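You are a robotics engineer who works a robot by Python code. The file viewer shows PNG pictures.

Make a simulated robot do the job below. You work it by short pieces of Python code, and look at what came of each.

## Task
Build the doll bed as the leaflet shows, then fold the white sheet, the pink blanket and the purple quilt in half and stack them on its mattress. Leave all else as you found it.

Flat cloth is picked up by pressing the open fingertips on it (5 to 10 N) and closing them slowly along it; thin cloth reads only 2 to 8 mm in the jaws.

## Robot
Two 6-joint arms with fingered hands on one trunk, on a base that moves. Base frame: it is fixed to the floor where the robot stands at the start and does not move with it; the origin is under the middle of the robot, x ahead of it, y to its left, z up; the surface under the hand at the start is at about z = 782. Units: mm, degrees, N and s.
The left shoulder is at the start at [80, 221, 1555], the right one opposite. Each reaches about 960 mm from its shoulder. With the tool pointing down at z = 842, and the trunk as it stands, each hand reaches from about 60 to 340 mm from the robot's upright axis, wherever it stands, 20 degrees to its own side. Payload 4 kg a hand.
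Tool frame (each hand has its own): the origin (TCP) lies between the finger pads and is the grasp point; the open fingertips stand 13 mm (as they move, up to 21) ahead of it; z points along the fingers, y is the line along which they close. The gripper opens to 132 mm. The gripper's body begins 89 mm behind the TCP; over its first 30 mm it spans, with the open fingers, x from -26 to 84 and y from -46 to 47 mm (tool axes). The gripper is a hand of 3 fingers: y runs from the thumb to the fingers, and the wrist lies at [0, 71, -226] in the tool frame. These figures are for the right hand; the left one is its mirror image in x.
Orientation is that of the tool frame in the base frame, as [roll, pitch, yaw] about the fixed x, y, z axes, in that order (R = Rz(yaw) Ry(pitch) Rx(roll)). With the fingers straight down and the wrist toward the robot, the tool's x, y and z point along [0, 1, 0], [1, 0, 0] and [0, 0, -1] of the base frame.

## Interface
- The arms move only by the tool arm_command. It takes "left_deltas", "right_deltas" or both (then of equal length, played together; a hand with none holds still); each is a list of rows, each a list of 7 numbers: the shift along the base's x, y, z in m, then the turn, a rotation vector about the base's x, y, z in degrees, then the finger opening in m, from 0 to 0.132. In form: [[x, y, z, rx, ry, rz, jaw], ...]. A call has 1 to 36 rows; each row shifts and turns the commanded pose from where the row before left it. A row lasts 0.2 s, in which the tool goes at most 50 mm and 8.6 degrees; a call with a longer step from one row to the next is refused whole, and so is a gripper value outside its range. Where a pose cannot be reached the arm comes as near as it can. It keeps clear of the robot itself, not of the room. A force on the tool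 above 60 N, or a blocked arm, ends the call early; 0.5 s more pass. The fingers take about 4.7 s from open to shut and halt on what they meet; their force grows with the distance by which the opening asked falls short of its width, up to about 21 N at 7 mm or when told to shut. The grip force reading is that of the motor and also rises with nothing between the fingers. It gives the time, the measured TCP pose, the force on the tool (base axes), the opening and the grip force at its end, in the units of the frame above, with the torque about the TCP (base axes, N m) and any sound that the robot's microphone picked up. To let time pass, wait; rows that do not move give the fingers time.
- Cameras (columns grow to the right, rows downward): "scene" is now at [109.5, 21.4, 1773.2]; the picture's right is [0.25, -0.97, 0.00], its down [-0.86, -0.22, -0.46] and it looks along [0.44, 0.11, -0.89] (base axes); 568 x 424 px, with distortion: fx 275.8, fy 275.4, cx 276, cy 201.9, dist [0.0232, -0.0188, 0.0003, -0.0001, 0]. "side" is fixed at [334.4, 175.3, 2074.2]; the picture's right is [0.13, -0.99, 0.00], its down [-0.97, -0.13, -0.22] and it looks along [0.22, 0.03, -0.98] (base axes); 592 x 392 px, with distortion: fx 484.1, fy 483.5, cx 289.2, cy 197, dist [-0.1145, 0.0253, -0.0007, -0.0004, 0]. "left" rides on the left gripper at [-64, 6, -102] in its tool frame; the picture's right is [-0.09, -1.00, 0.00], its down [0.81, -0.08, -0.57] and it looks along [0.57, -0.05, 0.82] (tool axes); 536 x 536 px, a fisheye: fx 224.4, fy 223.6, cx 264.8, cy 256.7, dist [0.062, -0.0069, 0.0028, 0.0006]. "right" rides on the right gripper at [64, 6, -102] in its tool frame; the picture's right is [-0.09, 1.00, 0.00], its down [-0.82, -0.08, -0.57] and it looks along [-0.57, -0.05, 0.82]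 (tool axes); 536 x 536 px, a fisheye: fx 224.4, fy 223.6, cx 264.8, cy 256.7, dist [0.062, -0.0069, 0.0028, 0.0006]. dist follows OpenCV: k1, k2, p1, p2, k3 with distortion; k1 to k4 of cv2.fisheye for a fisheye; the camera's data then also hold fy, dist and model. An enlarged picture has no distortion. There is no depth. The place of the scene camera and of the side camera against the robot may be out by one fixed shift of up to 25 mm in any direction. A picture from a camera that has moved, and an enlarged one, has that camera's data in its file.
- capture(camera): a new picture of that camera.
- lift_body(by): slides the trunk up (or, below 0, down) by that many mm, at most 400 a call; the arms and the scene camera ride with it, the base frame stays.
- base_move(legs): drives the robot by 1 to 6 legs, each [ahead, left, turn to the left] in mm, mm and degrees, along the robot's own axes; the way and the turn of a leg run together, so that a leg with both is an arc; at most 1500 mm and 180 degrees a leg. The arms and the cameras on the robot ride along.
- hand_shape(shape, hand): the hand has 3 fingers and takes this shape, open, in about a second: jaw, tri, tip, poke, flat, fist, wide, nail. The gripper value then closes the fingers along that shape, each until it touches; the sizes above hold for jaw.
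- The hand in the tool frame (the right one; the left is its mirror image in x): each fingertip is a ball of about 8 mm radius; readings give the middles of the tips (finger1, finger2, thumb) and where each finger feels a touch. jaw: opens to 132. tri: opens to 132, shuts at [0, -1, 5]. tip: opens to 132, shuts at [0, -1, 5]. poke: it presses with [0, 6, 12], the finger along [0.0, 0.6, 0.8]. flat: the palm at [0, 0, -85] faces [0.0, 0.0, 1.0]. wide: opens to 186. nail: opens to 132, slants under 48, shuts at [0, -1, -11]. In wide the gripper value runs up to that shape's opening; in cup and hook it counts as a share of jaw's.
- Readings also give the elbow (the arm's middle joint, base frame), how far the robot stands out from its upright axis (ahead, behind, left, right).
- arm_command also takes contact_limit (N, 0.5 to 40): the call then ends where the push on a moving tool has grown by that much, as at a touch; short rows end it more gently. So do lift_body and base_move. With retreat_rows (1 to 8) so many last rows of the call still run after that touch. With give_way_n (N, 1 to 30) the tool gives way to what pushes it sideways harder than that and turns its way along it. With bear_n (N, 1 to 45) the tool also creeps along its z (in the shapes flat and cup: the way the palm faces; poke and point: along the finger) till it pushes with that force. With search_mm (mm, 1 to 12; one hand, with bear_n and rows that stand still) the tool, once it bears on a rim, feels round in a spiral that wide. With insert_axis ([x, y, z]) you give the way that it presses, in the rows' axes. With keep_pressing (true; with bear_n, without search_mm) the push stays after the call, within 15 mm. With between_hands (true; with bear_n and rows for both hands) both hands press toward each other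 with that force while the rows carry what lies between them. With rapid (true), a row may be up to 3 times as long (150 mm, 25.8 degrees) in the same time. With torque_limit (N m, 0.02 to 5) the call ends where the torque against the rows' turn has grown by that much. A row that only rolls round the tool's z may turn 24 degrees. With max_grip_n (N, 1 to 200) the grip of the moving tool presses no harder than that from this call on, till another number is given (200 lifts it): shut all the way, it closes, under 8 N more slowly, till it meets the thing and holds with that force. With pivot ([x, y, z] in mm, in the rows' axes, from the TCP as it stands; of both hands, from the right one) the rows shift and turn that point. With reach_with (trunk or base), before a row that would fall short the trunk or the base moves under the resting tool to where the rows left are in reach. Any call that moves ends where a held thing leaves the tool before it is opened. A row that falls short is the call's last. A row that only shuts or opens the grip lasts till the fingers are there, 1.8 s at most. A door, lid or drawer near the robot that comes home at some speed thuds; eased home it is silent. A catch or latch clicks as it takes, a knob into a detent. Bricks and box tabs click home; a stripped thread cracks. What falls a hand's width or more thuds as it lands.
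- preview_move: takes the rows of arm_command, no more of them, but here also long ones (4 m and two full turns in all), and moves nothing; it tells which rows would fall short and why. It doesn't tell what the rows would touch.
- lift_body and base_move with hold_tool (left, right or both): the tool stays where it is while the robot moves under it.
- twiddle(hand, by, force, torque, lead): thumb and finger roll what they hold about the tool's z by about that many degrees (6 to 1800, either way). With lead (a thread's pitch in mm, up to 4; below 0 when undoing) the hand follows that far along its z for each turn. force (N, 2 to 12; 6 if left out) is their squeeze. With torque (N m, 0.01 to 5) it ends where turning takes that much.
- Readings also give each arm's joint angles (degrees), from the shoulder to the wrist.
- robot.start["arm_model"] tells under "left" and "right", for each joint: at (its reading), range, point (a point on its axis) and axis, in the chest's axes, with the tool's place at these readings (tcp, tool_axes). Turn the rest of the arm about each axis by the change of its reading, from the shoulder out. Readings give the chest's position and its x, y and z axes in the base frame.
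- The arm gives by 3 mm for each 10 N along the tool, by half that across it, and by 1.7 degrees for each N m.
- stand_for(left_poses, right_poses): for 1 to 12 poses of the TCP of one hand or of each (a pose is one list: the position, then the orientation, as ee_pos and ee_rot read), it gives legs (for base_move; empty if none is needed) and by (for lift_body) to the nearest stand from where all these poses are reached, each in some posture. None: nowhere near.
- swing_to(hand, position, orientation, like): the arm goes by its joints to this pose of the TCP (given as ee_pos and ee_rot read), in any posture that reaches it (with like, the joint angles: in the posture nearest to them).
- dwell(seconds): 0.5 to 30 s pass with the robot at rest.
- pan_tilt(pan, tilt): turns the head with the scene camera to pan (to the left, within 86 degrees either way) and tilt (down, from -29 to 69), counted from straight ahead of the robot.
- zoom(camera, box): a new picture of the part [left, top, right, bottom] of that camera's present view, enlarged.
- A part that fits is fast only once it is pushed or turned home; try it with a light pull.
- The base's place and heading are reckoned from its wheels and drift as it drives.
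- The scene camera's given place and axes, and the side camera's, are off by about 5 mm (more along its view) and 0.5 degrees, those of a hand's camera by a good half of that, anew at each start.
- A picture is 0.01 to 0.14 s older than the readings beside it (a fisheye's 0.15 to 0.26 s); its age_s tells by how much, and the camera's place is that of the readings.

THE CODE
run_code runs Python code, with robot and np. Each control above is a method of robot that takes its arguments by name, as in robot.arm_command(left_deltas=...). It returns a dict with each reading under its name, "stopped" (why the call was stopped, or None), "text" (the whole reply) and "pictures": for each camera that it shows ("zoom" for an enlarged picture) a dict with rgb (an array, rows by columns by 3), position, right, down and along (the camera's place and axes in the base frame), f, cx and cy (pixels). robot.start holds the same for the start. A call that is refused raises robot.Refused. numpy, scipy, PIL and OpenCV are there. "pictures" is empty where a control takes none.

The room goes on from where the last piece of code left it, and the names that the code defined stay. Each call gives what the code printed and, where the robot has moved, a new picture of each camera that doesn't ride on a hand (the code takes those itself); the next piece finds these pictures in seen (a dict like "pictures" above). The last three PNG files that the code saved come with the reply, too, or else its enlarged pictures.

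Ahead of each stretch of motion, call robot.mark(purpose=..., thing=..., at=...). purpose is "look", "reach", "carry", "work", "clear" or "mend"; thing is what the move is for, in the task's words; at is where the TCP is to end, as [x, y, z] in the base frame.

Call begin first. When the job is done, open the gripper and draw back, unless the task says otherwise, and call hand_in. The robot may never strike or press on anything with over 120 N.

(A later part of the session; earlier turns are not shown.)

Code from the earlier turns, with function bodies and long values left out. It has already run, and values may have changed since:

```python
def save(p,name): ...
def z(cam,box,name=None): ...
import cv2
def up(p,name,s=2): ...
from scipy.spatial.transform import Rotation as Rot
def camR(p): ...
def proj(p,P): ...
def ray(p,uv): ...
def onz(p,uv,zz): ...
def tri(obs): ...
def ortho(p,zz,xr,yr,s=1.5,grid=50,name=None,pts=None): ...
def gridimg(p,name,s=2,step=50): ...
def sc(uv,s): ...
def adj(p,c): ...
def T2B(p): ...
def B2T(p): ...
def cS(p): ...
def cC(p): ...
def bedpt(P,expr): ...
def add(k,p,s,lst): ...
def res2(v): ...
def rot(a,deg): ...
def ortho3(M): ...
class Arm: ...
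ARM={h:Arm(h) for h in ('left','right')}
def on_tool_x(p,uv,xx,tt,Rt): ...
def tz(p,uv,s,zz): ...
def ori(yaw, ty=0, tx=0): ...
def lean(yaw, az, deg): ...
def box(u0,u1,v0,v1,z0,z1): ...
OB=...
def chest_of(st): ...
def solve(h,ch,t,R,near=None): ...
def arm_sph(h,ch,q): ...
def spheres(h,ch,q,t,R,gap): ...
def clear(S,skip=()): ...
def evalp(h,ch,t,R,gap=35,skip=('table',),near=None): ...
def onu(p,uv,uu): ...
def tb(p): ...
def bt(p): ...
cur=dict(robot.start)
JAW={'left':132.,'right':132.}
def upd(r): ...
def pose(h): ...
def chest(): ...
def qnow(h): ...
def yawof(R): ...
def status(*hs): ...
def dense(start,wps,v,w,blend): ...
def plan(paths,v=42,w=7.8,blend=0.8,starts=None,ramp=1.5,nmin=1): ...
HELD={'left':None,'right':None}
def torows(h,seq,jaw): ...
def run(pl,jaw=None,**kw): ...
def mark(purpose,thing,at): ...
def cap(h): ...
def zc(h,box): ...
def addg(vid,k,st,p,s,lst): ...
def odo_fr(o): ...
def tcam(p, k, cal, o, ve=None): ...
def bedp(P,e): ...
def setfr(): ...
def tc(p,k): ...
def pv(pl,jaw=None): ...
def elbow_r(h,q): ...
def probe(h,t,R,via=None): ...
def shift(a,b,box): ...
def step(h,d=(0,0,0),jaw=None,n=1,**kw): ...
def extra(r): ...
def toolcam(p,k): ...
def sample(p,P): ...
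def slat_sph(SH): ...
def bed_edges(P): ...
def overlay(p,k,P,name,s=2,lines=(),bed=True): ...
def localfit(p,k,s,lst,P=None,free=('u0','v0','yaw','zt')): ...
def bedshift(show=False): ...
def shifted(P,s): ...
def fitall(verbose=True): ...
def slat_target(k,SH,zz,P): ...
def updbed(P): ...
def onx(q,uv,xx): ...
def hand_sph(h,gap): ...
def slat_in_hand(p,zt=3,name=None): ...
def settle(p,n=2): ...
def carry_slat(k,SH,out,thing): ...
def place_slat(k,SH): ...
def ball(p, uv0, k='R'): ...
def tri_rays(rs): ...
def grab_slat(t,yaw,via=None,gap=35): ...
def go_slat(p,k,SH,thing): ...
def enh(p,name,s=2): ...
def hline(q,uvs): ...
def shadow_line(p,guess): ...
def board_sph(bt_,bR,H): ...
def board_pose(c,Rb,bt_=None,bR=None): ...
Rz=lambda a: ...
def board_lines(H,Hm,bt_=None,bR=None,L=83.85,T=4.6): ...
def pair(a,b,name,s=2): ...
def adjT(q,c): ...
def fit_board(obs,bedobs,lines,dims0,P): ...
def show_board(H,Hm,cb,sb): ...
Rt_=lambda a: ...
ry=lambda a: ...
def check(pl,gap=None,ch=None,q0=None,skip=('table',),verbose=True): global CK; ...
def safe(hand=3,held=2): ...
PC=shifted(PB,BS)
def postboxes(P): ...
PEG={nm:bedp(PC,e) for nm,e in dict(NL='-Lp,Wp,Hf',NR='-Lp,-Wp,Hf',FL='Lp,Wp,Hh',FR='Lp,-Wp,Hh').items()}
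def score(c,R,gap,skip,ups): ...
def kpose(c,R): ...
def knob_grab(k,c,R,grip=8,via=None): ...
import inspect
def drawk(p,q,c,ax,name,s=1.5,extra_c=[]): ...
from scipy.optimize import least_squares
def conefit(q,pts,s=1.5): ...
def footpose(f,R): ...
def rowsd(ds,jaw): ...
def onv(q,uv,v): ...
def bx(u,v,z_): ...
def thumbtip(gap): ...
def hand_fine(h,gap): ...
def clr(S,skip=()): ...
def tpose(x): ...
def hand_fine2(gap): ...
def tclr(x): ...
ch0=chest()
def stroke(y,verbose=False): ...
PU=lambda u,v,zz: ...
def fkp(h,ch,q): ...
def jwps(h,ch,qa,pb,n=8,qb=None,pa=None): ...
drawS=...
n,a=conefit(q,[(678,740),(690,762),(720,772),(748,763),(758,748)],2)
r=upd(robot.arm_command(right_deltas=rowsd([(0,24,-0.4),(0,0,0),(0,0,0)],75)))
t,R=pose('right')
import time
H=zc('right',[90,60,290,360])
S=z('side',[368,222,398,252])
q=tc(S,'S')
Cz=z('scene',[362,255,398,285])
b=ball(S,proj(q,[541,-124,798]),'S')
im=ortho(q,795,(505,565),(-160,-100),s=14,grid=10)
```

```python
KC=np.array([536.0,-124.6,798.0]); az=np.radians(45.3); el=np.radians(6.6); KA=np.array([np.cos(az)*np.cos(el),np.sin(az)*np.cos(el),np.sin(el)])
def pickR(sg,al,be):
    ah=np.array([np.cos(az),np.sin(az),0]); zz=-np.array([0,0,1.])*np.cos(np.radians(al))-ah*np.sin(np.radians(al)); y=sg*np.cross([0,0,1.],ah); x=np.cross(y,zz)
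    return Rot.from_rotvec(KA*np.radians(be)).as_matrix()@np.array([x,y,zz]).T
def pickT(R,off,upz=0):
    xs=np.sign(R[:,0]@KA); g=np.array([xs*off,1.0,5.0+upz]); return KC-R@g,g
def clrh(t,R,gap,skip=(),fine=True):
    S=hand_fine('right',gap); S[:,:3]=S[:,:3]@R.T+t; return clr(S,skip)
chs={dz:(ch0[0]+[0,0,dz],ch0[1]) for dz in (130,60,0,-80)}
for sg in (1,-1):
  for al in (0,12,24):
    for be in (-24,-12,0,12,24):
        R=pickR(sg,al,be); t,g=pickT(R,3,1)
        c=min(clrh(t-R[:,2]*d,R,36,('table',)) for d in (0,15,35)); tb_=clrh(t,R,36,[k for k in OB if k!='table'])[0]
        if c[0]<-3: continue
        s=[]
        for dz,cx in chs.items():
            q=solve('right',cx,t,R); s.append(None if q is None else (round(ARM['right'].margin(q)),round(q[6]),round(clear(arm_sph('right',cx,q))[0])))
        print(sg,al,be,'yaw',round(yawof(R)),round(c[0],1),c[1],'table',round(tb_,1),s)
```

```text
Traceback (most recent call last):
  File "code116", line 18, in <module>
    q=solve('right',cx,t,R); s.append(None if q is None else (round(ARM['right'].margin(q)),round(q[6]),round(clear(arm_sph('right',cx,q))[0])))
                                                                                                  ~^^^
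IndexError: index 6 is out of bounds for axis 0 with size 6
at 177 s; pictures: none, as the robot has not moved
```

```python
for sg in (1,-1):
  for al in (0,12,24):
    for be in (-24,-12,0,12,24):
        R=pickR(sg,al,be); t,g=pickT(R,3,1)
        c=min(clrh(t-R[:,2]*d,R,36,('table',)) for d in (0,15,35)); tb_=clrh(t,R,36,[k for k in OB if k!='table'])[0]
        s=[]
        for dz,cx in chs.items():
            q=solve('right',cx,t,R); s.append(None if q is None else (round(ARM['right'].margin(q)),round(q[5]),round(clear(arm_sph('right',cx,q))[0])))
        print(sg,al,be,'yaw',round(yawof(R)),round(c[0],1),c[1],'table',round(tb_,1),s)
```

```text
1 0 -24 yaw 132 -5.5 railL26 table -3.2 [(2, -88, 123), (-1, -99, 124), (-2, -109, 126), (-1, -121, 121)]
1 0 -12 yaw 134 -12.5 railL26 table 2.0 [(4, -109, 116), (2, -118, 117), (2, -126, 114), (5, -136, 104)]
1 0 0 yaw 135 -16.1 railL26 table 7.2 [(8, -129, 114), (6, -135, 108), (7, -140, 100), (11, -146, 89)]
1 0 12 yaw 137 -17.8 ledgeL43 table 1.6 [(13, -143, 107), (12, -146, 97), (14, -149, 89), (16, -153, 70)]
1 0 24 yaw 138 -20.8 ledgeL26 table -3.9 [(20, -152, 97), (19, -153, 87), (17, -155, 73), (7, -156, 42)]
1 12 -24 yaw 132 -0.4 railL25 table -4.7 [(8, -94, 138), (6, -105, 134), (5, -114, 130), (7, -127, 112)]
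1 12 -12 yaw 134 -6.9 railL26 table 0.2 [(10, -111, 131), (8, -120, 124), (8, -128, 118), (11, -139, 105)]
1 12 0 yaw 135 -12.9 railL43 table 5.3 [(13, -127, 124), (12, -134, 116), (13, -140, 109), (17, -149, 88)]
1 12 12 yaw 137 -16.4 railL26 table 2.2 [(17, -140, 116), (17, -146, 107), (18, -150, 95), (10, -156, 67)]
1 12 24 yaw 138 -16.4 ledgeL27 table -3.3 [(22, -150, 100), (18, -154, 96), (15, -157, 75), (3, -161, 40)]
1 24 -24 yaw 132 1.0 railL23 table -6.4 [(16, -100, 125), (13, -111, 124), (12, -120, 124), (13, -133, 85)]
1 24 -12 yaw 134 -1.6 railL26 table -1.7 [(16, -114, 140), (14, -123, 134), (14, -132, 126), (17, -143, 77)]
1 24 0 yaw 135 -6.8 railL26 table 3.4 [(19, -127, 129), (17, -136, 124), (18, -143, 112), (12, -153, 70)]
1 24 12 yaw 137 -11.0 railL27 table 2.7 [(22, -140, 102), (21, -146, 104), (18, -152, 95), (7, -160, 57)]
1 24 24 yaw 138 -14.6 railL27 table -2.9 [(22, -150, 82), (17, -155, 83), (13, -159, 76), (1, -166, 48)]
-1 0 -24 yaw -48 -12.3 railL20 table -3.9 [(12, 39, 102), (4, 41, 100), (-6, 43, 92), (-20, 47, 73)]
-1 0 -12 yaw -46 -14.9 railL20 table 1.6 [(4, 34, 99), (-8, 38, 89), (-17, 42, 76), (-30, 50, 46)]
-1 0 0 yaw -45 -16.2 ledgeL20 table 7.2 [(-6, 31, 94), (-17, 37, 78), (-26, 43, 55), (-38, 56, 18)]
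-1 0 12 yaw -43 -20.1 ledgeL20 table 2.0 [(-13, 29, 91), (-25, 36, 63), (-33, 45, 35), (-43, 65, -6)]
-1 0 24 yaw -42 -17.3 ledgeL20 table -3.2 [(-18, 26, 89), (-30, 35, 52), (-38, 48, 18), (-46, 75, -28)]
-1 12 -24 yaw -48 -6.2 railL19 table -3.3 [(10, 52, 117), (-1, 53, 108), (-12, 54, 96), (-26, 57, 69)]
-1 12 -12 yaw -46 -13.2 railL20 table 2.2 [(0, 46, 97), (-12, 48, 97), (-21, 51, 76), (-34, 58, 42)]
-1 12 0 yaw -45 -15.0 railL20 table 5.3 [(-9, 41, 88), (-20, 45, 82), (-29, 51, 54), (-41, 62, 17)]
-1 12 12 yaw -43 -16.5 ledgeL20 table 0.2 [(-15, 37, 99), (-27, 43, 67), (-36, 51, 33), (-46, 70, -12)]
-1 12 24 yaw -42 -21.0 ledgeL20 table -4.7 [(-18, 31, 89), (-31, 40, 55), (-40, 51, 17), (-49, 79, -32)]
-1 24 -24 yaw -48 -3.7 railL17 table -2.9 [(5, 62, 104), (-7, 63, 104), (-17, 63, 92), (-30, 64, 55)]
-1 24 -12 yaw -46 -7.1 railL20 table 2.7 [(-3, 56, 82), (-15, 57, 82), (-25, 60, 72), (-38, 64, 42)]
-1 24 0 yaw -45 -13.1 railL20 table 3.4 [(-10, 50, 76), (-22, 53, 75), (-32, 57, 51), (-44, 67, 16)]
-1 24 12 yaw -43 -16.6 railL20 table -1.7 [(-15, 44, 94), (-28, 49, 69), (-38, 55, 33), (-49, 72, -3)]
-1 24 24 yaw -42 -15.4 ledgeL21 table -6.4 [(-16, 36, 69), (-32, 43, 63), (-42, 52, 24), (-52, 80, -16)]
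at 177 s; pictures: none, as the robot has not moved
```

```python
def kstem(t,R,xs):
    # y at which a tip at tool x=xs first meets the knob
    for y in np.arange(30,5,-0.1):
        P=t+R@np.array([xs[0],xs[1]*y,4.6]); d=P-KC; al=-(d@KA); lat=np.linalg.norm(d+al*KA)
        ds=np.hypot(max(lat-10.5,0),max(10.8-al,al-27.6,0))
        if np.linalg.norm(d)<21.7: return round(y,1),'ball'
        if ds<8: return round(y,1),'stem'
    return None
for yaw in (140,146,152):
  for ty in (-24,-32,24,32):
    for tx in (-8,0,8):
        R=ori(yaw,ty,tx)
        if R[1,2]>0: continue
        g=np.array([0,1.5,6.0]); t=KC-R@g
        c=min(clrh(t-R[:,2]*d,R,35,('table',)) for d in (0,15,35)); tb_=clrh(t,R,35,[k for k in OB if k!='table'])[0]
        s=[]
        for dz in (130,0):
            cx=chs[dz]; q=solve('right',cx,t,R); s.append(None if q is None else (round(ARM['right'].margin(q)),round(q[5]),round(clear(arm_sph('right',cx,q))[0])))
        print(yaw,ty,tx,round(c[0],1),c[1],'table',round(tb_,1),s,[kstem(t,R,x) for x in ((12,1),(-12,1),(0,-1))],(R.T@KA).round(2))
```

```text
140 24 -8 -6.6 railL26 table 3.6 [(21, -135, 111), (20, -149, 102)] [(np.float64(19.5), 'ball'), (np.float64(19.5), 'ball'), (np.float64(20.1), 'ball')] [-0.86 -0.01 -0.51]
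140 24 0 -1.4 railL26 table 2.2 [(18, -130, 133), (17, -145, 115)] [(np.float64(19.5), 'ball'), (np.float64(19.5), 'ball'), (np.float64(20.1), 'ball')] [-0.86 -0.08 -0.51]
140 24 8 3.9 railL25 table -0.9 [(14, -124, 137), (13, -141, 123)] [(np.float64(20.2), 'stem'), (np.float64(19.5), 'ball'), (np.float64(20.1), 'ball')] [-0.86 -0.15 -0.49]
140 32 -8 -3.6 railL26 table 3.4 [(25, -134, 107), (16, -149, 103)] [(np.float64(19.5), 'ball'), (np.float64(19.5), 'ball'), (np.float64(20.1), 'ball')] [-0.78  0.01 -0.63]
140 32 0 2.2 railL25 table 0.6 [(22, -130, 130), (20, -147, 116)] [(np.float64(19.5), 'ball'), (np.float64(19.5), 'ball'), (np.float64(20.1), 'ball')] [-0.78 -0.08 -0.62]
140 32 8 6.2 railL24 table -2.2 [(18, -125, 144), (16, -143, 124)] [(np.float64(19.6), 'stem'), (np.float64(19.5), 'ball'), (np.float64(20.1), 'ball')] [-0.78 -0.17 -0.6 ]
146 24 -8 -1.7 railL26 table 3.6 [(20, -139, 120), (19, -153, 106)] [(np.float64(19.5), 'ball'), (np.float64(19.5), 'ball'), (np.float64(20.1), 'ball')] [-0.84 -0.11 -0.52]
146 24 0 3.3 railL26 table 2.2 [(16, -134, 133), (15, -149, 116)] [(np.float64(20.5), 'stem'), (np.float64(19.5), 'ball'), (np.float64(20.1), 'ball')] [-0.84 -0.18 -0.5 ]
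146 24 8 7.5 railL25 table -0.9 [(12, -127, 135), (11, -144, 124)] [(np.float64(21.7), 'stem'), (np.float64(19.5), 'ball'), (np.float64(20.1), 'ball')] [-0.84 -0.25 -0.47]
146 32 -8 1.6 railL26 table 3.4 [(23, -138, 116), (19, -153, 109)] [(np.float64(19.5), 'ball'), (np.float64(19.5), 'ball'), (np.float64(20.1), 'ball')] [-0.77 -0.1  -0.63]
146 32 0 6.1 railL25 table 0.6 [(19, -133, 140), (18, -150, 120)] [(np.float64(19.7), 'stem'), (np.float64(19.5), 'ball'), (np.float64(20.1), 'ball')] [-0.77 -0.18 -0.61]
146 32 8 8.9 railL40 table -2.2 [(16, -128, 143), (14, -146, 129)] [(np.float64(21.0), 'stem'), (np.float64(19.5), 'ball'), (np.float64(20.1), 'ball')] [-0.77 -0.27 -0.58]
152 24 -8 3.4 railL26 table 3.6 [(18, -144, 128), (15, -157, 109)] [(np.float64(20.7), 'stem'), (np.float64(19.5), 'ball'), (np.float64(20.1), 'ball')] [-0.82 -0.21 -0.53]
152 24 0 7.8 railL25 table 2.2 [(14, -138, 132), (13, -153, 118)] [(np.float64(22.0), 'stem'), (np.float64(19.5), 'ball'), (np.float64(20.1), 'ball')] [-0.82 -0.29 -0.49]
152 24 8 10.4 railL40 table -0.9 [(10, -131, 134), (8, -148, 122)] [(np.float64(23.5), 'stem'), (np.float64(19.5), 'ball'), (np.float64(20.1), 'ball')] [-0.82 -0.35 -0.45]
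152 32 -8 6.3 railL25 table 3.4 [(21, -141, 125), (15, -157, 112)] [(np.float64(19.7), 'stem'), (np.float64(19.5), 'ball'), (np.float64(20.1), 'ball')] [-0.75 -0.2  -0.64]
152 32 0 9.9 railL41 table 0.6 [(17, -137, 140), (15, -153, 124)] [(np.float64(21.0), 'stem'), (np.float64(19.5), 'ball'), (np.float64(20.1), 'ball')] [-0.75 -0.29 -0.6 ]
152 32 8 11.7 railL40 table -2.2 [(14, -131, 141), (11, -149, 131)] [(np.float64(22.7), 'stem'), (np.float64(19.5), 'ball'), (np.float64(20.1), 'ball')] [-0.75 -0.37 -0.56]
at 177 s; pictures: none, as the robot has not moved
```

```python
Rp=ori(150,32,-5); gk=np.array([0,1.5,6.0]); tp=KC-Rp@gk
def align(a,b):
    c=np.cross(a,b); s=np.linalg.norm(c); return Rot.from_rotvec(c/s*np.arctan2(s,a@b)).as_matrix() if s>1e-9 else np.eye(3)
Rup=align(KA,np.array([0,0,1.]))@Rp
for dz in (130,60,0): print(dz,solve('right',chs[dz],tp,Rp).round(0))
for post in ('NL','NR','FL','FR'):
  for psi in range(-180,180,20):
    R=Rz(psi)@Rup; c=np.array(PEG[post])+[0,0,28]; t=c-R@gk; s=[]
    cl=min(clrh(t+d,R,34,('table',),False) for d in (np.zeros(3),np.array([0,0,20]),-R[:,2]*30))
    if cl[0]<1: continue
    for dz,cx in chs.items():
        q=solve('right',cx,t,R); s.append(None if q is None else (round(ARM['right'].margin(q)),round(q[5]),round(clear(arm_sph('right',cx,q))[0])))
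    if any(x and x[0]>4 and x[2]>10 for x in s): print(post,psi,'zaz',round(np.degrees(np.arctan2(R[1,2],R[0,2]))),round(cl[0]),cl[1],s)
```

```text
130 [ -18.   -5.   86.  -47.  -76. -139.]
60 [ -18.   -7.  100.  -45.  -84. -147.]
0 [ -18.   -7.  109.  -45.  -91. -154.]
NL 20 zaz 62 10 pNL11 [(6, 143, 62), (6, 154, 60), (7, 164, 57), (-6, 178, 54)]
NL 40 zaz 82 9 pNL11 [(16, 139, 18), (12, 151, 16), (9, 161, 14), (-3, 175, 12)]
NR -120 zaz -78 5 foot11 [(13, -30, 97), (9, -42, 97), (6, -52, 88), (3, -67, 69)]
FL -40 zaz 2 10 pFL11 [(34, -65, 12), (34, -78, 15), (36, -86, 17), (36, -95, 15)]
FL -20 zaz 22 9 pFL11 [(34, -110, 55), (35, -115, 54), (36, -118, 53), (37, -120, 7)]
FL 0 zaz 42 9 pFL11 [(-2, -174, 112), (11, -161, 81), (18, -154, 43), (25, -147, -14)]
FL 20 zaz 62 10 pFL11 [(15, 157, 91), (1, 171, 87), (-8, -180, 44), (2, -170, -13)]
FL 40 zaz 82 2 back27 [(24, 132, 52), (21, 151, 48), (11, 161, 46), (0, 172, 30)]
FR -40 zaz 2 1 head11 [(43, -93, 91), (42, -103, 84), (44, -109, 44), (47, -113, -12)]
at 177 s; pictures: none, as the robot has not moved
```

```python
OB['k1']=bx((510,550),(-152,-111),(784,812))
t,R=pose('right'); pre=(tp-Rp[:,2]*32,Rp)
def slerp(Ra,Rb,s): return Rot.from_rotvec(Rot.from_matrix(Rb@Ra.T).as_rotvec()*s).as_matrix()@Ra
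wps=[(t+[0.5,-30,0.3],R),(t+[1,-42,10],R),(t+[1,-42,62],R),(np.array([562,-150,925.]),slerp(R,Rp,.3)),(np.array([560,-100,895.]),slerp(R,Rp,.75)),(tp-Rp[:,2]*62,Rp),pre]
p=settle(plan({'right':wps},v=26,blend=0.6),2); n=len(p['right'])
zs=[x[0][2] for x in p['right']]; i0=next(i for i,x in enumerate(zs) if x>895)
gaps=[75 if i<i0 else max(35,75-8*(i-i0+1)) for i in range(n)]
check(p,gap=gaps,skip=('table','k1')); print(safe(hand=1.5),n,i0)
print([ (i,round(clrh(a,b,g,('table','k1'))[0],1)) for i,((a,b),g) in enumerate(zip(p['right'],gaps))])
```

```text
right 20 rows; joint margin (7, 5, 4) arm (25.5, 'shelf12', 10) hand (4.4, 'sl128', 1) held (999,) dq 5 q end [ -20.   -4.   90.  -46.  -80. -141.]
  arm to arm (268, 13, 5, 4)
True 20 4
[(0, 4.5), (1, 4.4), (2, 6.4), (3, 7.4), (4, 21.1), (5, 29.6), (6, 34.3), (7, 41.2), (8, 41.7), (9, 37.7), (10, 35.4), (11, 35.7), (12, 37.5), (13, 34.4), (14, 31.0), (15, 29.7), (16, 22.7), (17, 19.3), (18, 19.3), (19, 19.3)]
at 177 s; pictures: none, as the robot has not moved
```

```python
mark('mend','red knob',tp)
if pv(p,{'right':gaps}):
    run(p,jaw={'right':gaps}); status('right')
    H=zc('right',[190,150,340,300]); drawk(H,tc(H,'R'),KC,KA,'z1.png')
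    b=ball(H,proj(tc(H,'R'),KC)); print(b[3], b[0]+b[1]*(798-b[0][2])/b[1][2], b[0]+b[1]*13.7/np.sin(b[2]))
    S=z('side',[350,200,430,260]); drawk(S,tc(S,'S'),KC,KA,'z2.png')
```

```text
["right joints allow a turn about the tool's z of: [60.0, -20.0]", 'stops so far: 1']
t 180.8 stopped None
right [ 550.  -109.1  829.5] yaw 147.4 zax [-0.345 -0.412 -0.843] F [ 0.5  0.1 -0.4] gap 34.7 grip 0.1 q [ -20.   -4.   90.  -46.  -80. -141.]
0.507380073800738 [ 534.9673815  -124.81149383  798.        ] [ 534.43859028 -125.25960366  793.21155438]
at 181 s; pictures: scene, side, z1.png, z2.png
```

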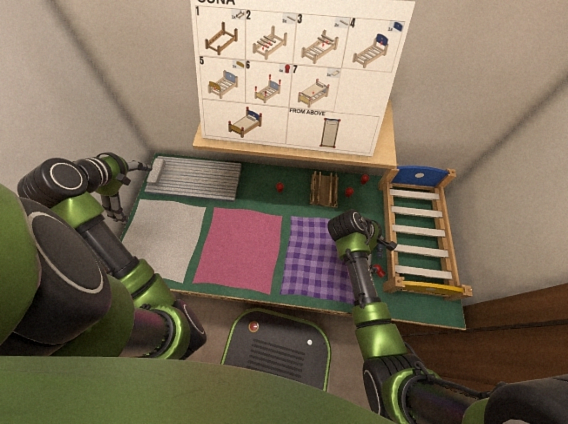

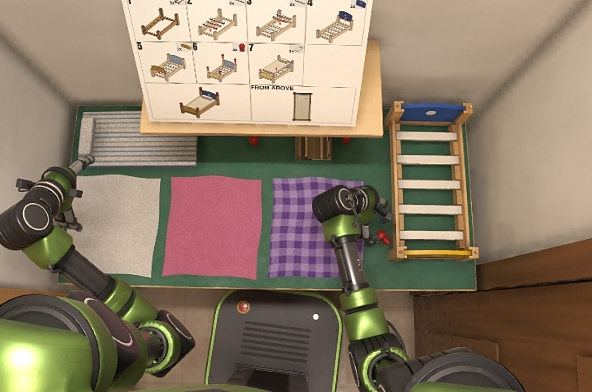

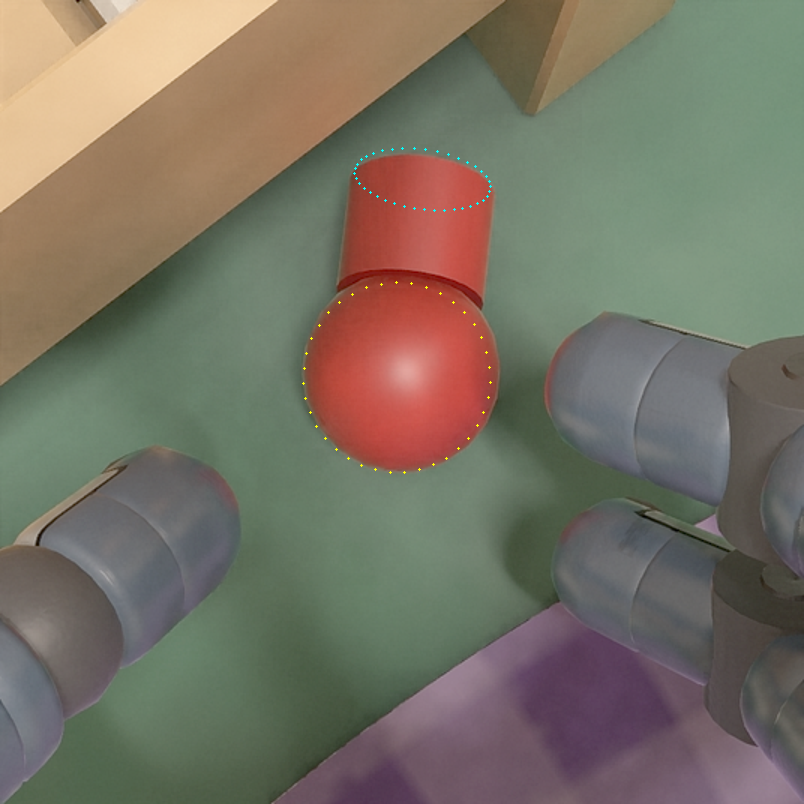

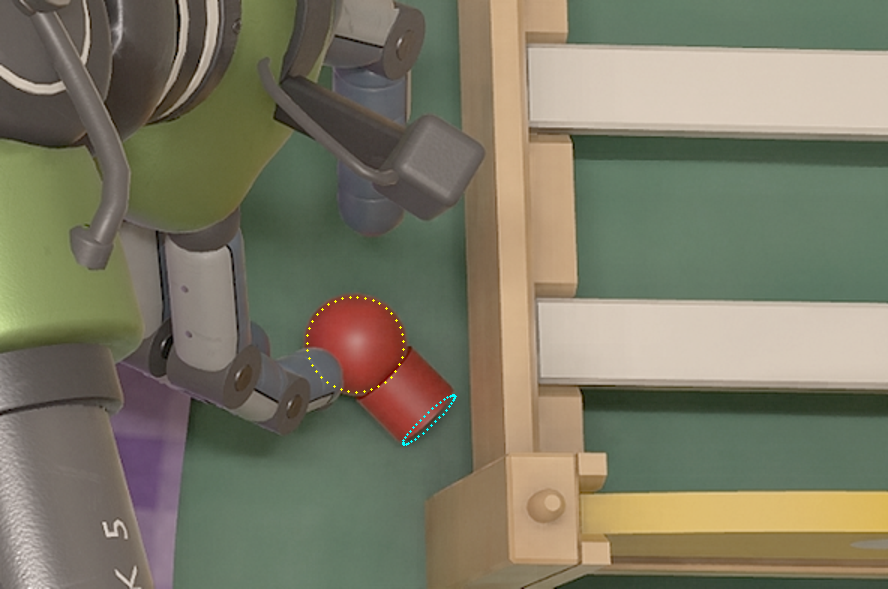

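```python
KC=np.array([535.6,-124.6,798.0]); gk=np.array([0,1.5,5.5]); tp=KC-Rp@gk
p=settle(plan({'right':[(tp,Rp)]},v=12),2); run(p,jaw={'right':35}); status('right')
K0=zc('right',[200,150,340,305]); t,R=pose('right'); b=ball(K0,proj(tc(K0,'R'),KC)); X=b[0]+b[1]*(798-b[0][2])/b[1][2]; print('ball in tool',(R.T@(X-t)).round(1),b[3])
r=upd(robot.arm_command(right_deltas=[[0,0,0,0,0,0,0.004]]*3,max_grip_n=8)); JAW['right']=4; status('right'); print(extra(r),cur['right_fingertips'])
K1=zc('right',[200,150,340,305]); drawk(K0,tc(K0,'R'),KC,KA,'z1.png'); drawk(K1,tc(K1,'R'),KC,KA,'z2.png')
S=z('side',[360,215,410,255]); drawk(S,tc(S,'S'),KC,KA,'z3.png')
```

```text
["right joints allow a turn about the tool's z of: [70.0, -20.0]", 'stops so far: 1']
t 182.3 stopped None
right [ 538.7 -123.8  802.2] yaw 147.3 zax [-0.34  -0.41  -0.847] F [ 0.5 -0.1 -0.2] gap 34.7 grip 0.1 q [ -18.   -6.   87.  -47.  -75. -139.]
ball in tool [0.2 1.8 5.3] 0.4230769230769231
t 184.2 stopped None
right [ 538.8 -123.8  802.5] yaw 147.4 zax [-0.339 -0.41  -0.847] F [ 0.5 -0.1  0. ] gap 20.8 grip 6.4 q [ -18.   -6.   87.  -47.  -75. -139.]
['left_mean force: [0.58, 0.31, 0.37]', 'right_mean force: [0.49, -0.05, -0.01]', 'right_touch: [[8.8, 11.8, 6.8], [-8.3, 12.9, 5.9], [-0.6, -12.8, 4.1]]'] [[12.7, 16.6, 5.1], [-11.7, 19.6, 6.2], [0.1, -19.2, 3.7]]
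at 184 s; pictures: scene, side, z1.png, z2.png, z3.png
```

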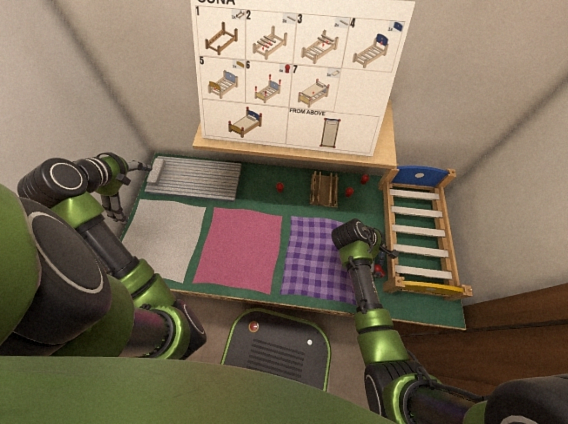

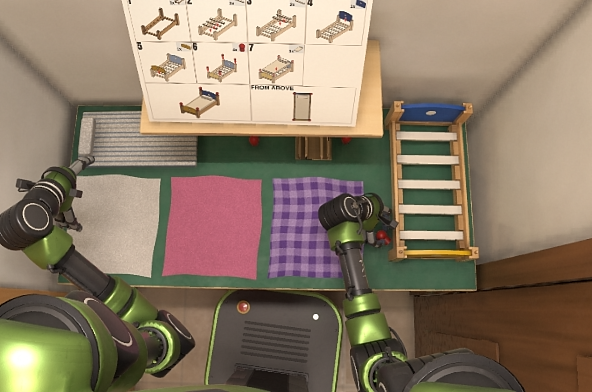

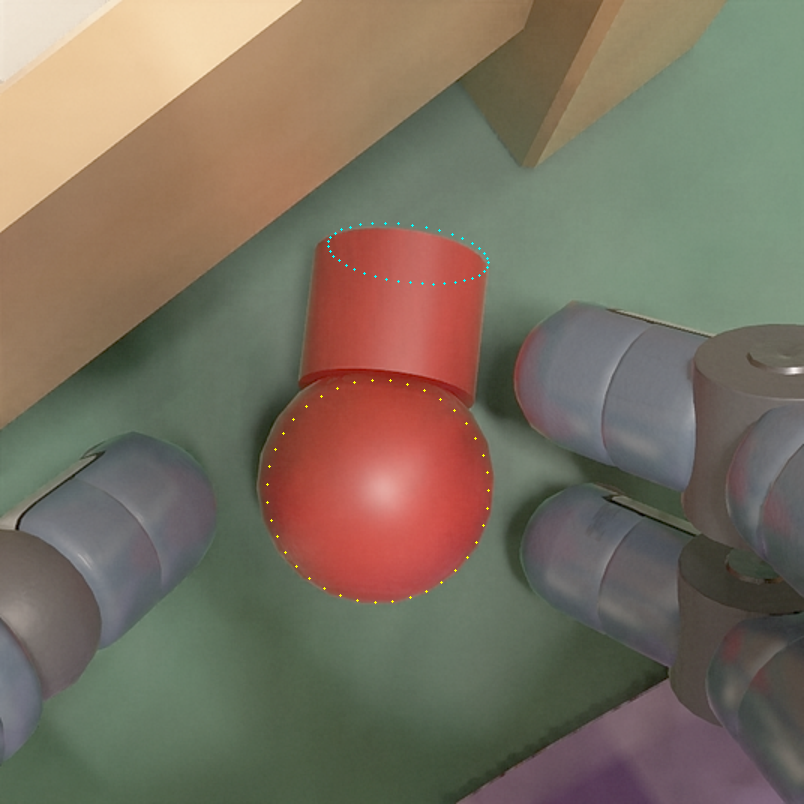

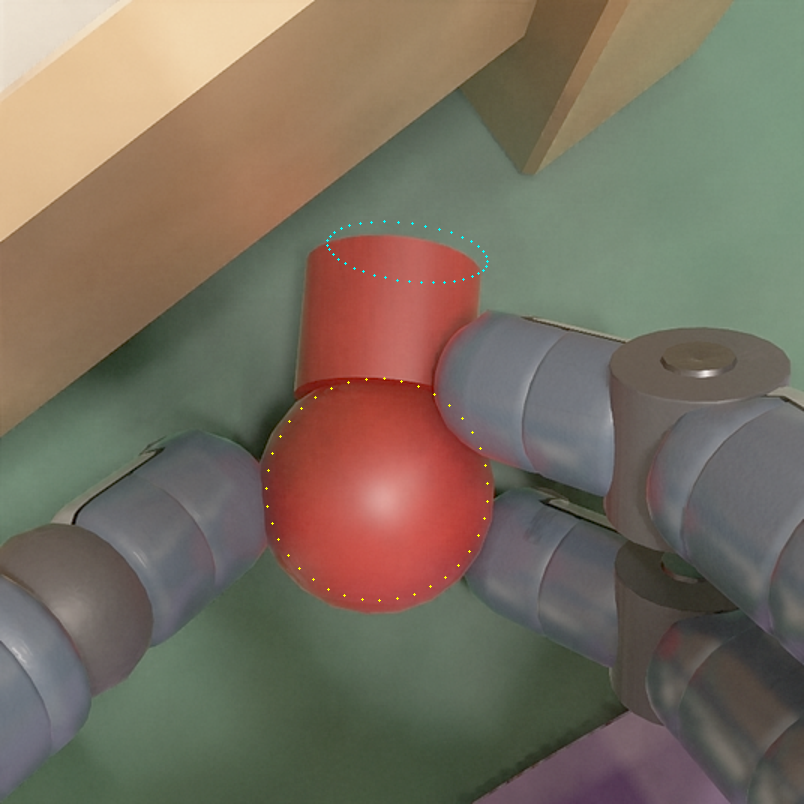

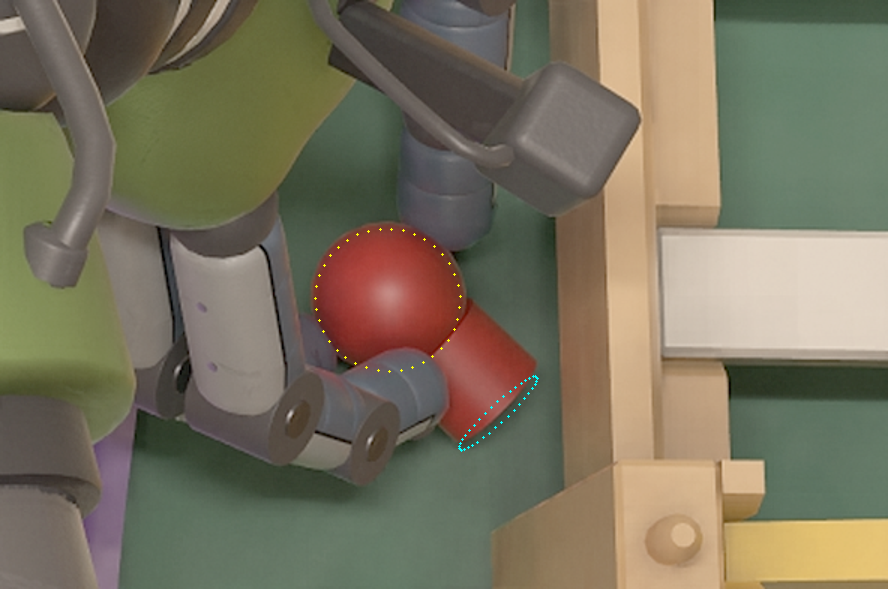

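```python
from scipy import ndimage as ndi
def redcont(p,uv0,th=0.52):
    f=p['rgb'].astype(float); f=ndi.gaussian_filter(f,(0.7,0.7,0)); m=(f[...,0]/(f.sum(2)+8))
    mk=(m>th).astype('uint8'); mk=cv2.morphologyEx(mk,cv2.MORPH_CLOSE,np.ones((5,5),'uint8'))
    cs,_=cv2.findContours(mk,cv2.RETR_EXTERNAL,cv2.CHAIN_APPROX_NONE)
    c=max(cs,key=lambda c:cv2.pointPolygonTest(c,(float(uv0[0]),float(uv0[1])),True))[:,0].astype(float)
    return c[::max(1,len(c)//160)]
def ksdf(P,c,a,dr=0):
    d=P-c; al=-(d@a); lat=np.linalg.norm(d+al[...,None]*a,axis=-1); e1=lat-10.5; e2=np.abs(al-19.2)-8.4
    cyl=np.hypot(np.maximum(e1,0),np.maximum(e2,0))+np.minimum(np.maximum(e1,e2),0)
    return np.minimum(np.linalg.norm(d,axis=-1)-13.7,cyl)-dr
def kfit(views,c0,a0,wz=0.15,wa=1.0,show=True,th=0.52):
    data=[]
    for p,k in views:
        q=tc(p,k); C_=redcont(p,proj(q,c0),th); D=np.array([ray(q,x) for x in C_]); L=np.linalg.norm(c0-q['position'])
        data.append(q['position']+D[:,None,:]*(L+np.arange(-20,40,0.5))[None,:,None])
    e1=np.cross(a0,[0.3,0.9,0.2]); e1/=np.linalg.norm(e1); e2=np.cross(a0,e1)
    def un(x): a=a0+e1*x[3]/28+e2*x[4]/28; return c0+x[:3],a/np.linalg.norm(a)
    def res(x):
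        c,a=un(x); return np.concatenate([ksdf(P,c,a,x[5+i]).min(1) for i,P in enumerate(data)]+[x[:3]*wz,x[3:5]*wz*wa,x[5:]*3])
    x=np.zeros(5+len(data))
    for fs in (1.0,0.4,0.2): x=least_squares(res,x,loss='cauchy',f_scale=fs,diff_step=None,x_scale=1).x
    c,a=un(x); r_=res(x); print('fit',c.round(1),a.round(3),'dr',x[5:].round(2),'inl',(np.abs(r_)<0.35).mean().round(2))
    if show:
        for i,(p,k) in enumerate(views[:3]): drawk(p,tc(p,k),c,a,'z%d.png'%(i+1))
    return c,a
src=inspect.getsource(drawk).replace('28.7','27.6').replace('9.65','10.5').replace('13*L/np.sqrt(L*L-169)','13.7*L/np.sqrt(L*L-13.7**2)'); exec(src)
c,a=kfit([(K1,'R'),(S,'S')],KC,KA); t,R=pose('right'); print(R.T@(c-t),R.T@a)
c_,a_=kfit([(K1,'R')],KC,KA,show=False); print(R.T@(c_-t),R.T@a_)
```

```text
fit [ 536.  -124.2  799.7] [0.656 0.738 0.16 ] dr [-0.42 -0.48] inl 0.79
[0.01492735 1.91879367 3.53427167] [-0.737298   -0.14163895 -0.66055285]
fit [ 536.1 -124.2  799.8] [0.655 0.735 0.174] dr [-0.41] inl 0.86
[0.00774569 1.87321442 3.40852668] [-0.72776009 -0.14169892 -0.67103403]
at 184 s; pictures: z1.png, z2.png
```

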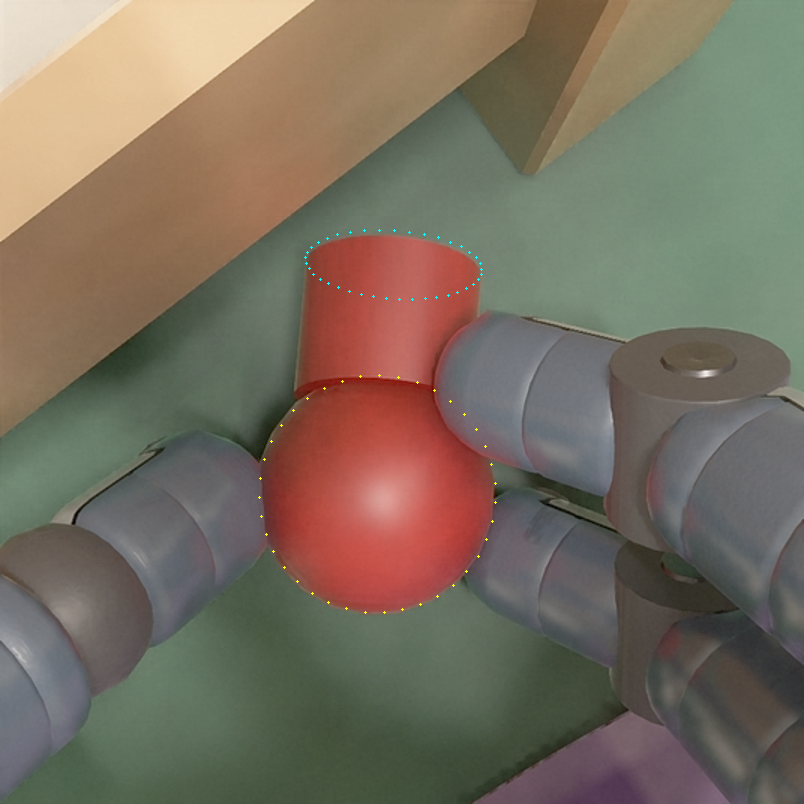

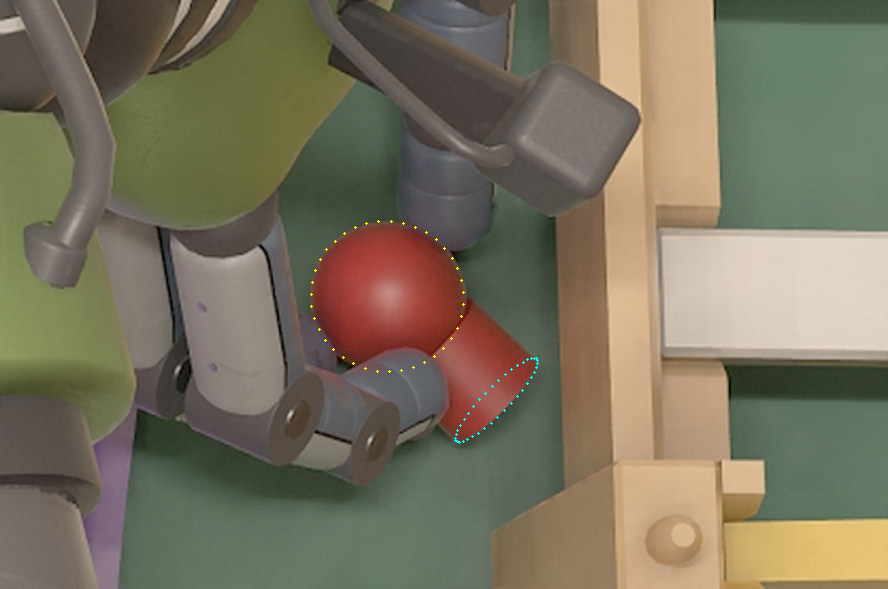

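```python
qk=tc(K1,'R'); d=c-qk['position']; c=qk['position']+d*(798.1-qk['position'][2])/d[2]; ah=a[:2]/np.linalg.norm(a[:2]); a=np.r_[ah*np.cos(el),np.sin(el)]
t,R=pose('right'); KB=R.T@(c-t); KAt=R.T@a; KF=KB-27.6*KAt; print(KB,KAt,KF)
HELD['right']=np.array([[*KB,14],[*(KB*.35+KF*.65),11.5]]); OB.pop('k1',None)
Rup=align(a,np.array([0,0,1.]))@R; pg=np.array(PEG['FL'])
for psi in (-35,-28,-20):
    Rq=Rz(psi)@Rup; print(psi,evalp('right',chest(),*footpose(pg,Rq),22),clrh(*footpose(pg,Rq),34,('table',)))
Rq=Rz(-25)@Rup; hv=footpose(pg+[0,0,24],Rq)
wps=[(t+[3,6,35],R),(np.array([600,-115,900.]),slerp(R,Rq,.25)),(np.array([750,-135,975.]),slerp(R,Rq,.75)),(hv[0]+[-15,0,10],Rq),hv]
p=settle(plan({'right':wps},v=38)); check(p,gap=21); print(safe(),pv(p))
```

```text
[-0.7974688   1.84623481  4.86605671] [-0.76621912 -0.14601285 -0.62577033] [20.35017902  5.87618939 22.13731775]
-35 (array([  2.06751771,   8.20644317,  84.54851603, -39.41991376,
       -33.5644782 , -80.50669803]), 33.706443169888296, (33.3, 'shelf12'), (7.8, 'pFL11')) (9.041904018339931, 'pFL11')
-28 (array([  5.25986133,   8.62914186,  84.01569213, -24.45023728,
       -28.03805972, -97.31118138]), 34.12914186085893, (46.3, 'shelf12'), (7.6, 'pFL11')) (8.348766546513545, 'pFL11')
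-20 (array([   8.72472804,    9.94300878,   82.32976907,   -1.54716862,
        -25.04306502, -122.26095955]), 35.44300877858432, (64.1, 'shelf12'), (7.6, 'pFL11')) (7.96039587988494, 'pFL11')
right 16 rows; joint margin (19, 1, 1) arm (43.1, 'shelf12', 13) hand (10.6, 'railL26', 0) held (5.9, 'railL1', 0) dq 7 q end [   7.    9.   88.  -14.  -30. -108.]
  arm to arm (275, 5, 5, 4)
True True
at 184 s; pictures: scene, side
```

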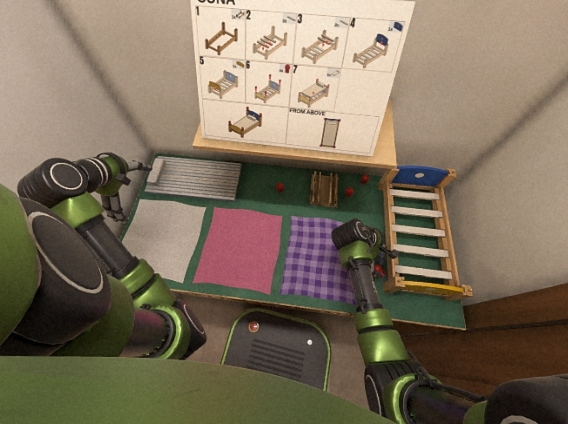

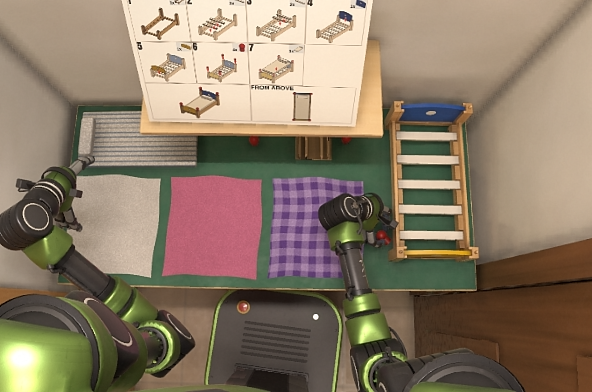

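```python
mark('carry','red knob',footpose(pg,Rq)[0]); run(p); status('right'); t,R=pose('right')
K2=zc('right',[190,110,350,305]); Cz=z('scene',[385,150,420,180]); Sz=z('side',[378,88,418,122])
c,a=kfit([(K2,'R'),(Cz,'C'),(Sz,'S')],t+R@KB,R@KAt,show=False); print('model',(t+R@KB).round(1),(R@KAt).round(3),'foot-peg',(c-27.6*a-pg).round(1))
for i,(pp,k) in enumerate([(K2,'R'),(Cz,'C'),(Sz,'S')]): drawk(pp,tc(pp,k),t+R@KB,R@KAt,'z%d.png'%(i+1),extra_c=[(pg,4.5),(pg+[0,0,10.7],2)])
```

```text
["right joints allow a turn about the tool's z of: [310.0, -10.0]", 'stops so far: 1']
t 187.5 stopped None
right [ 852.7 -156.1  973. ] yaw 118.7 zax [ 0.724  0.286 -0.627] F [0.8 0.5 1.9] gap 20.8 grip 8.1 q [   7.    8.   89.  -15.  -30. -108.]
fit [ 859.3 -152.2  971.5] [0.243 0.048 0.969] dr [-0.64 -0.58 -0.75] inl 0.45
model [ 855.7 -152.8  970.3] [-0.     0.006  1.   ] foot-peg [-2.9 -0.3 25.7]
at 188 s; pictures: scene, side, z1.png, z2.png, z3.png
```

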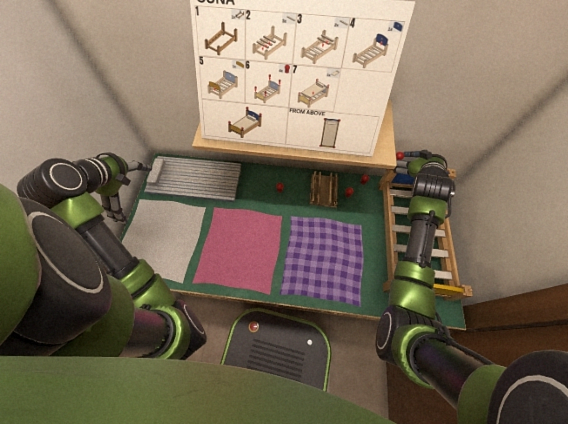

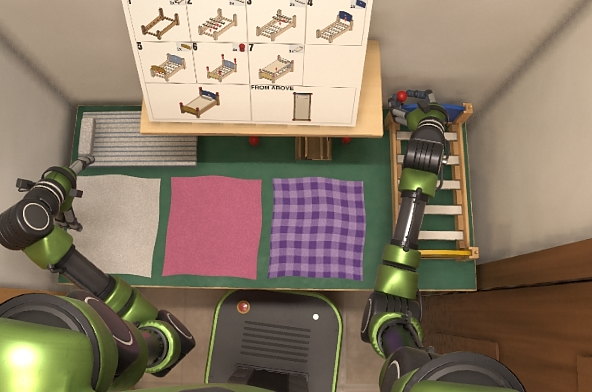

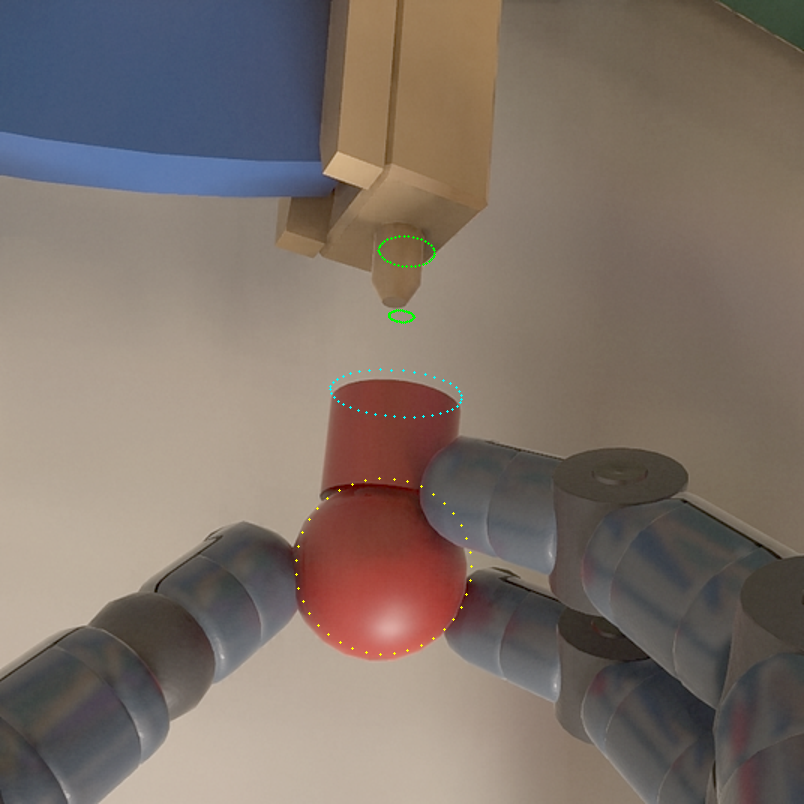

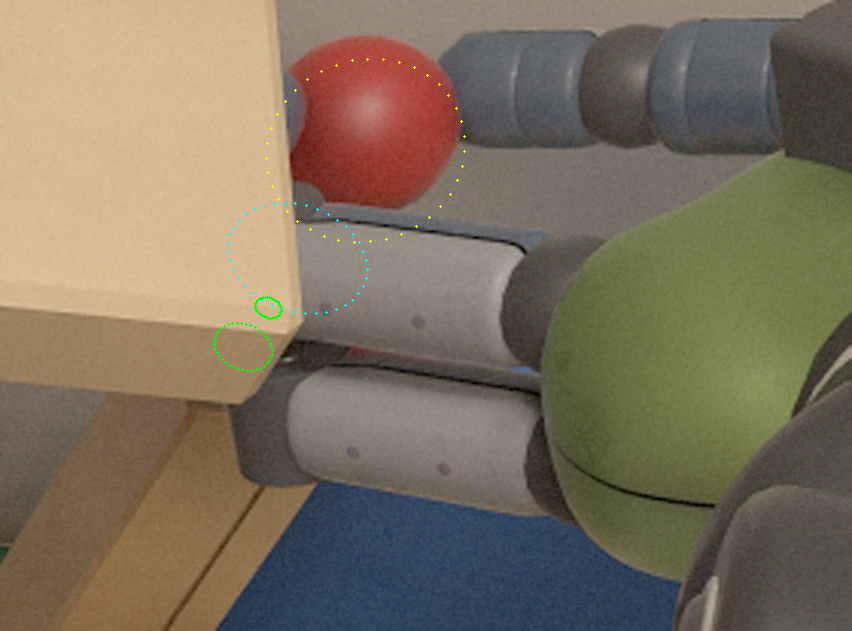

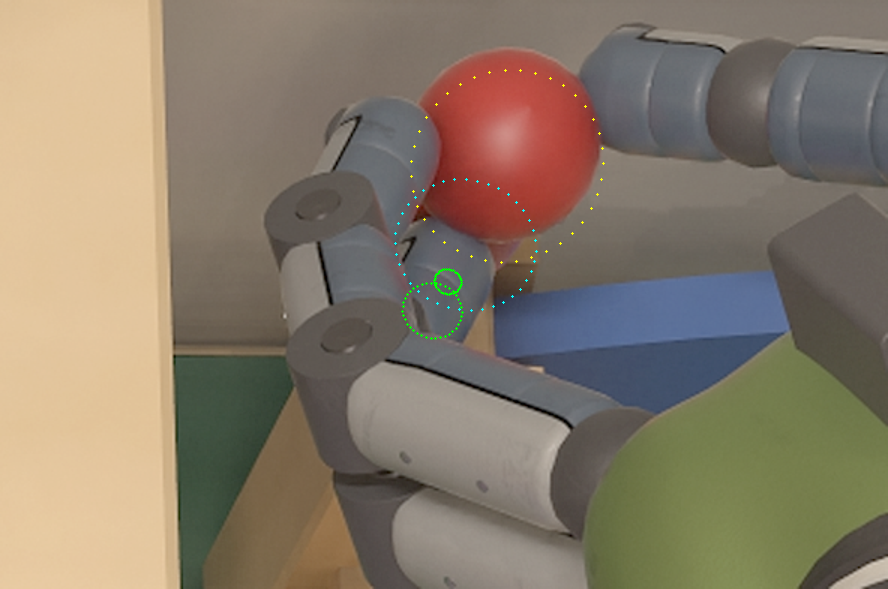

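```python
T=np.array(cur['right_fingertips']); print(T,cur.get('right_touch')); St=np.c_[T@R.T+t,[8,8,8]]
K2=zc('right',[190,110,350,305]); Sz=z('side',[378,82,418,116])
drawS(Sz,'S',St,'z1.png'); drawS(K2,'R',St,'z2.png'); overlay(K2,'R',PC,'z3.png')
q=tc(K2,'R'); print(q['position'])
```

```text
[[ 11.6  16.5   4.3]
 [-12.2  18.1   5.1]
 [  0.6 -18.5   4.2]] [[8.1, 10.5, 6.1], [-8.9, 13.1, 5.7], [-0.7, -12.5, 5.3]]
[ 743.0551224  -205.14412339  987.49333955]
at 188 s; pictures: z1.png, z2.png, z3.png
```

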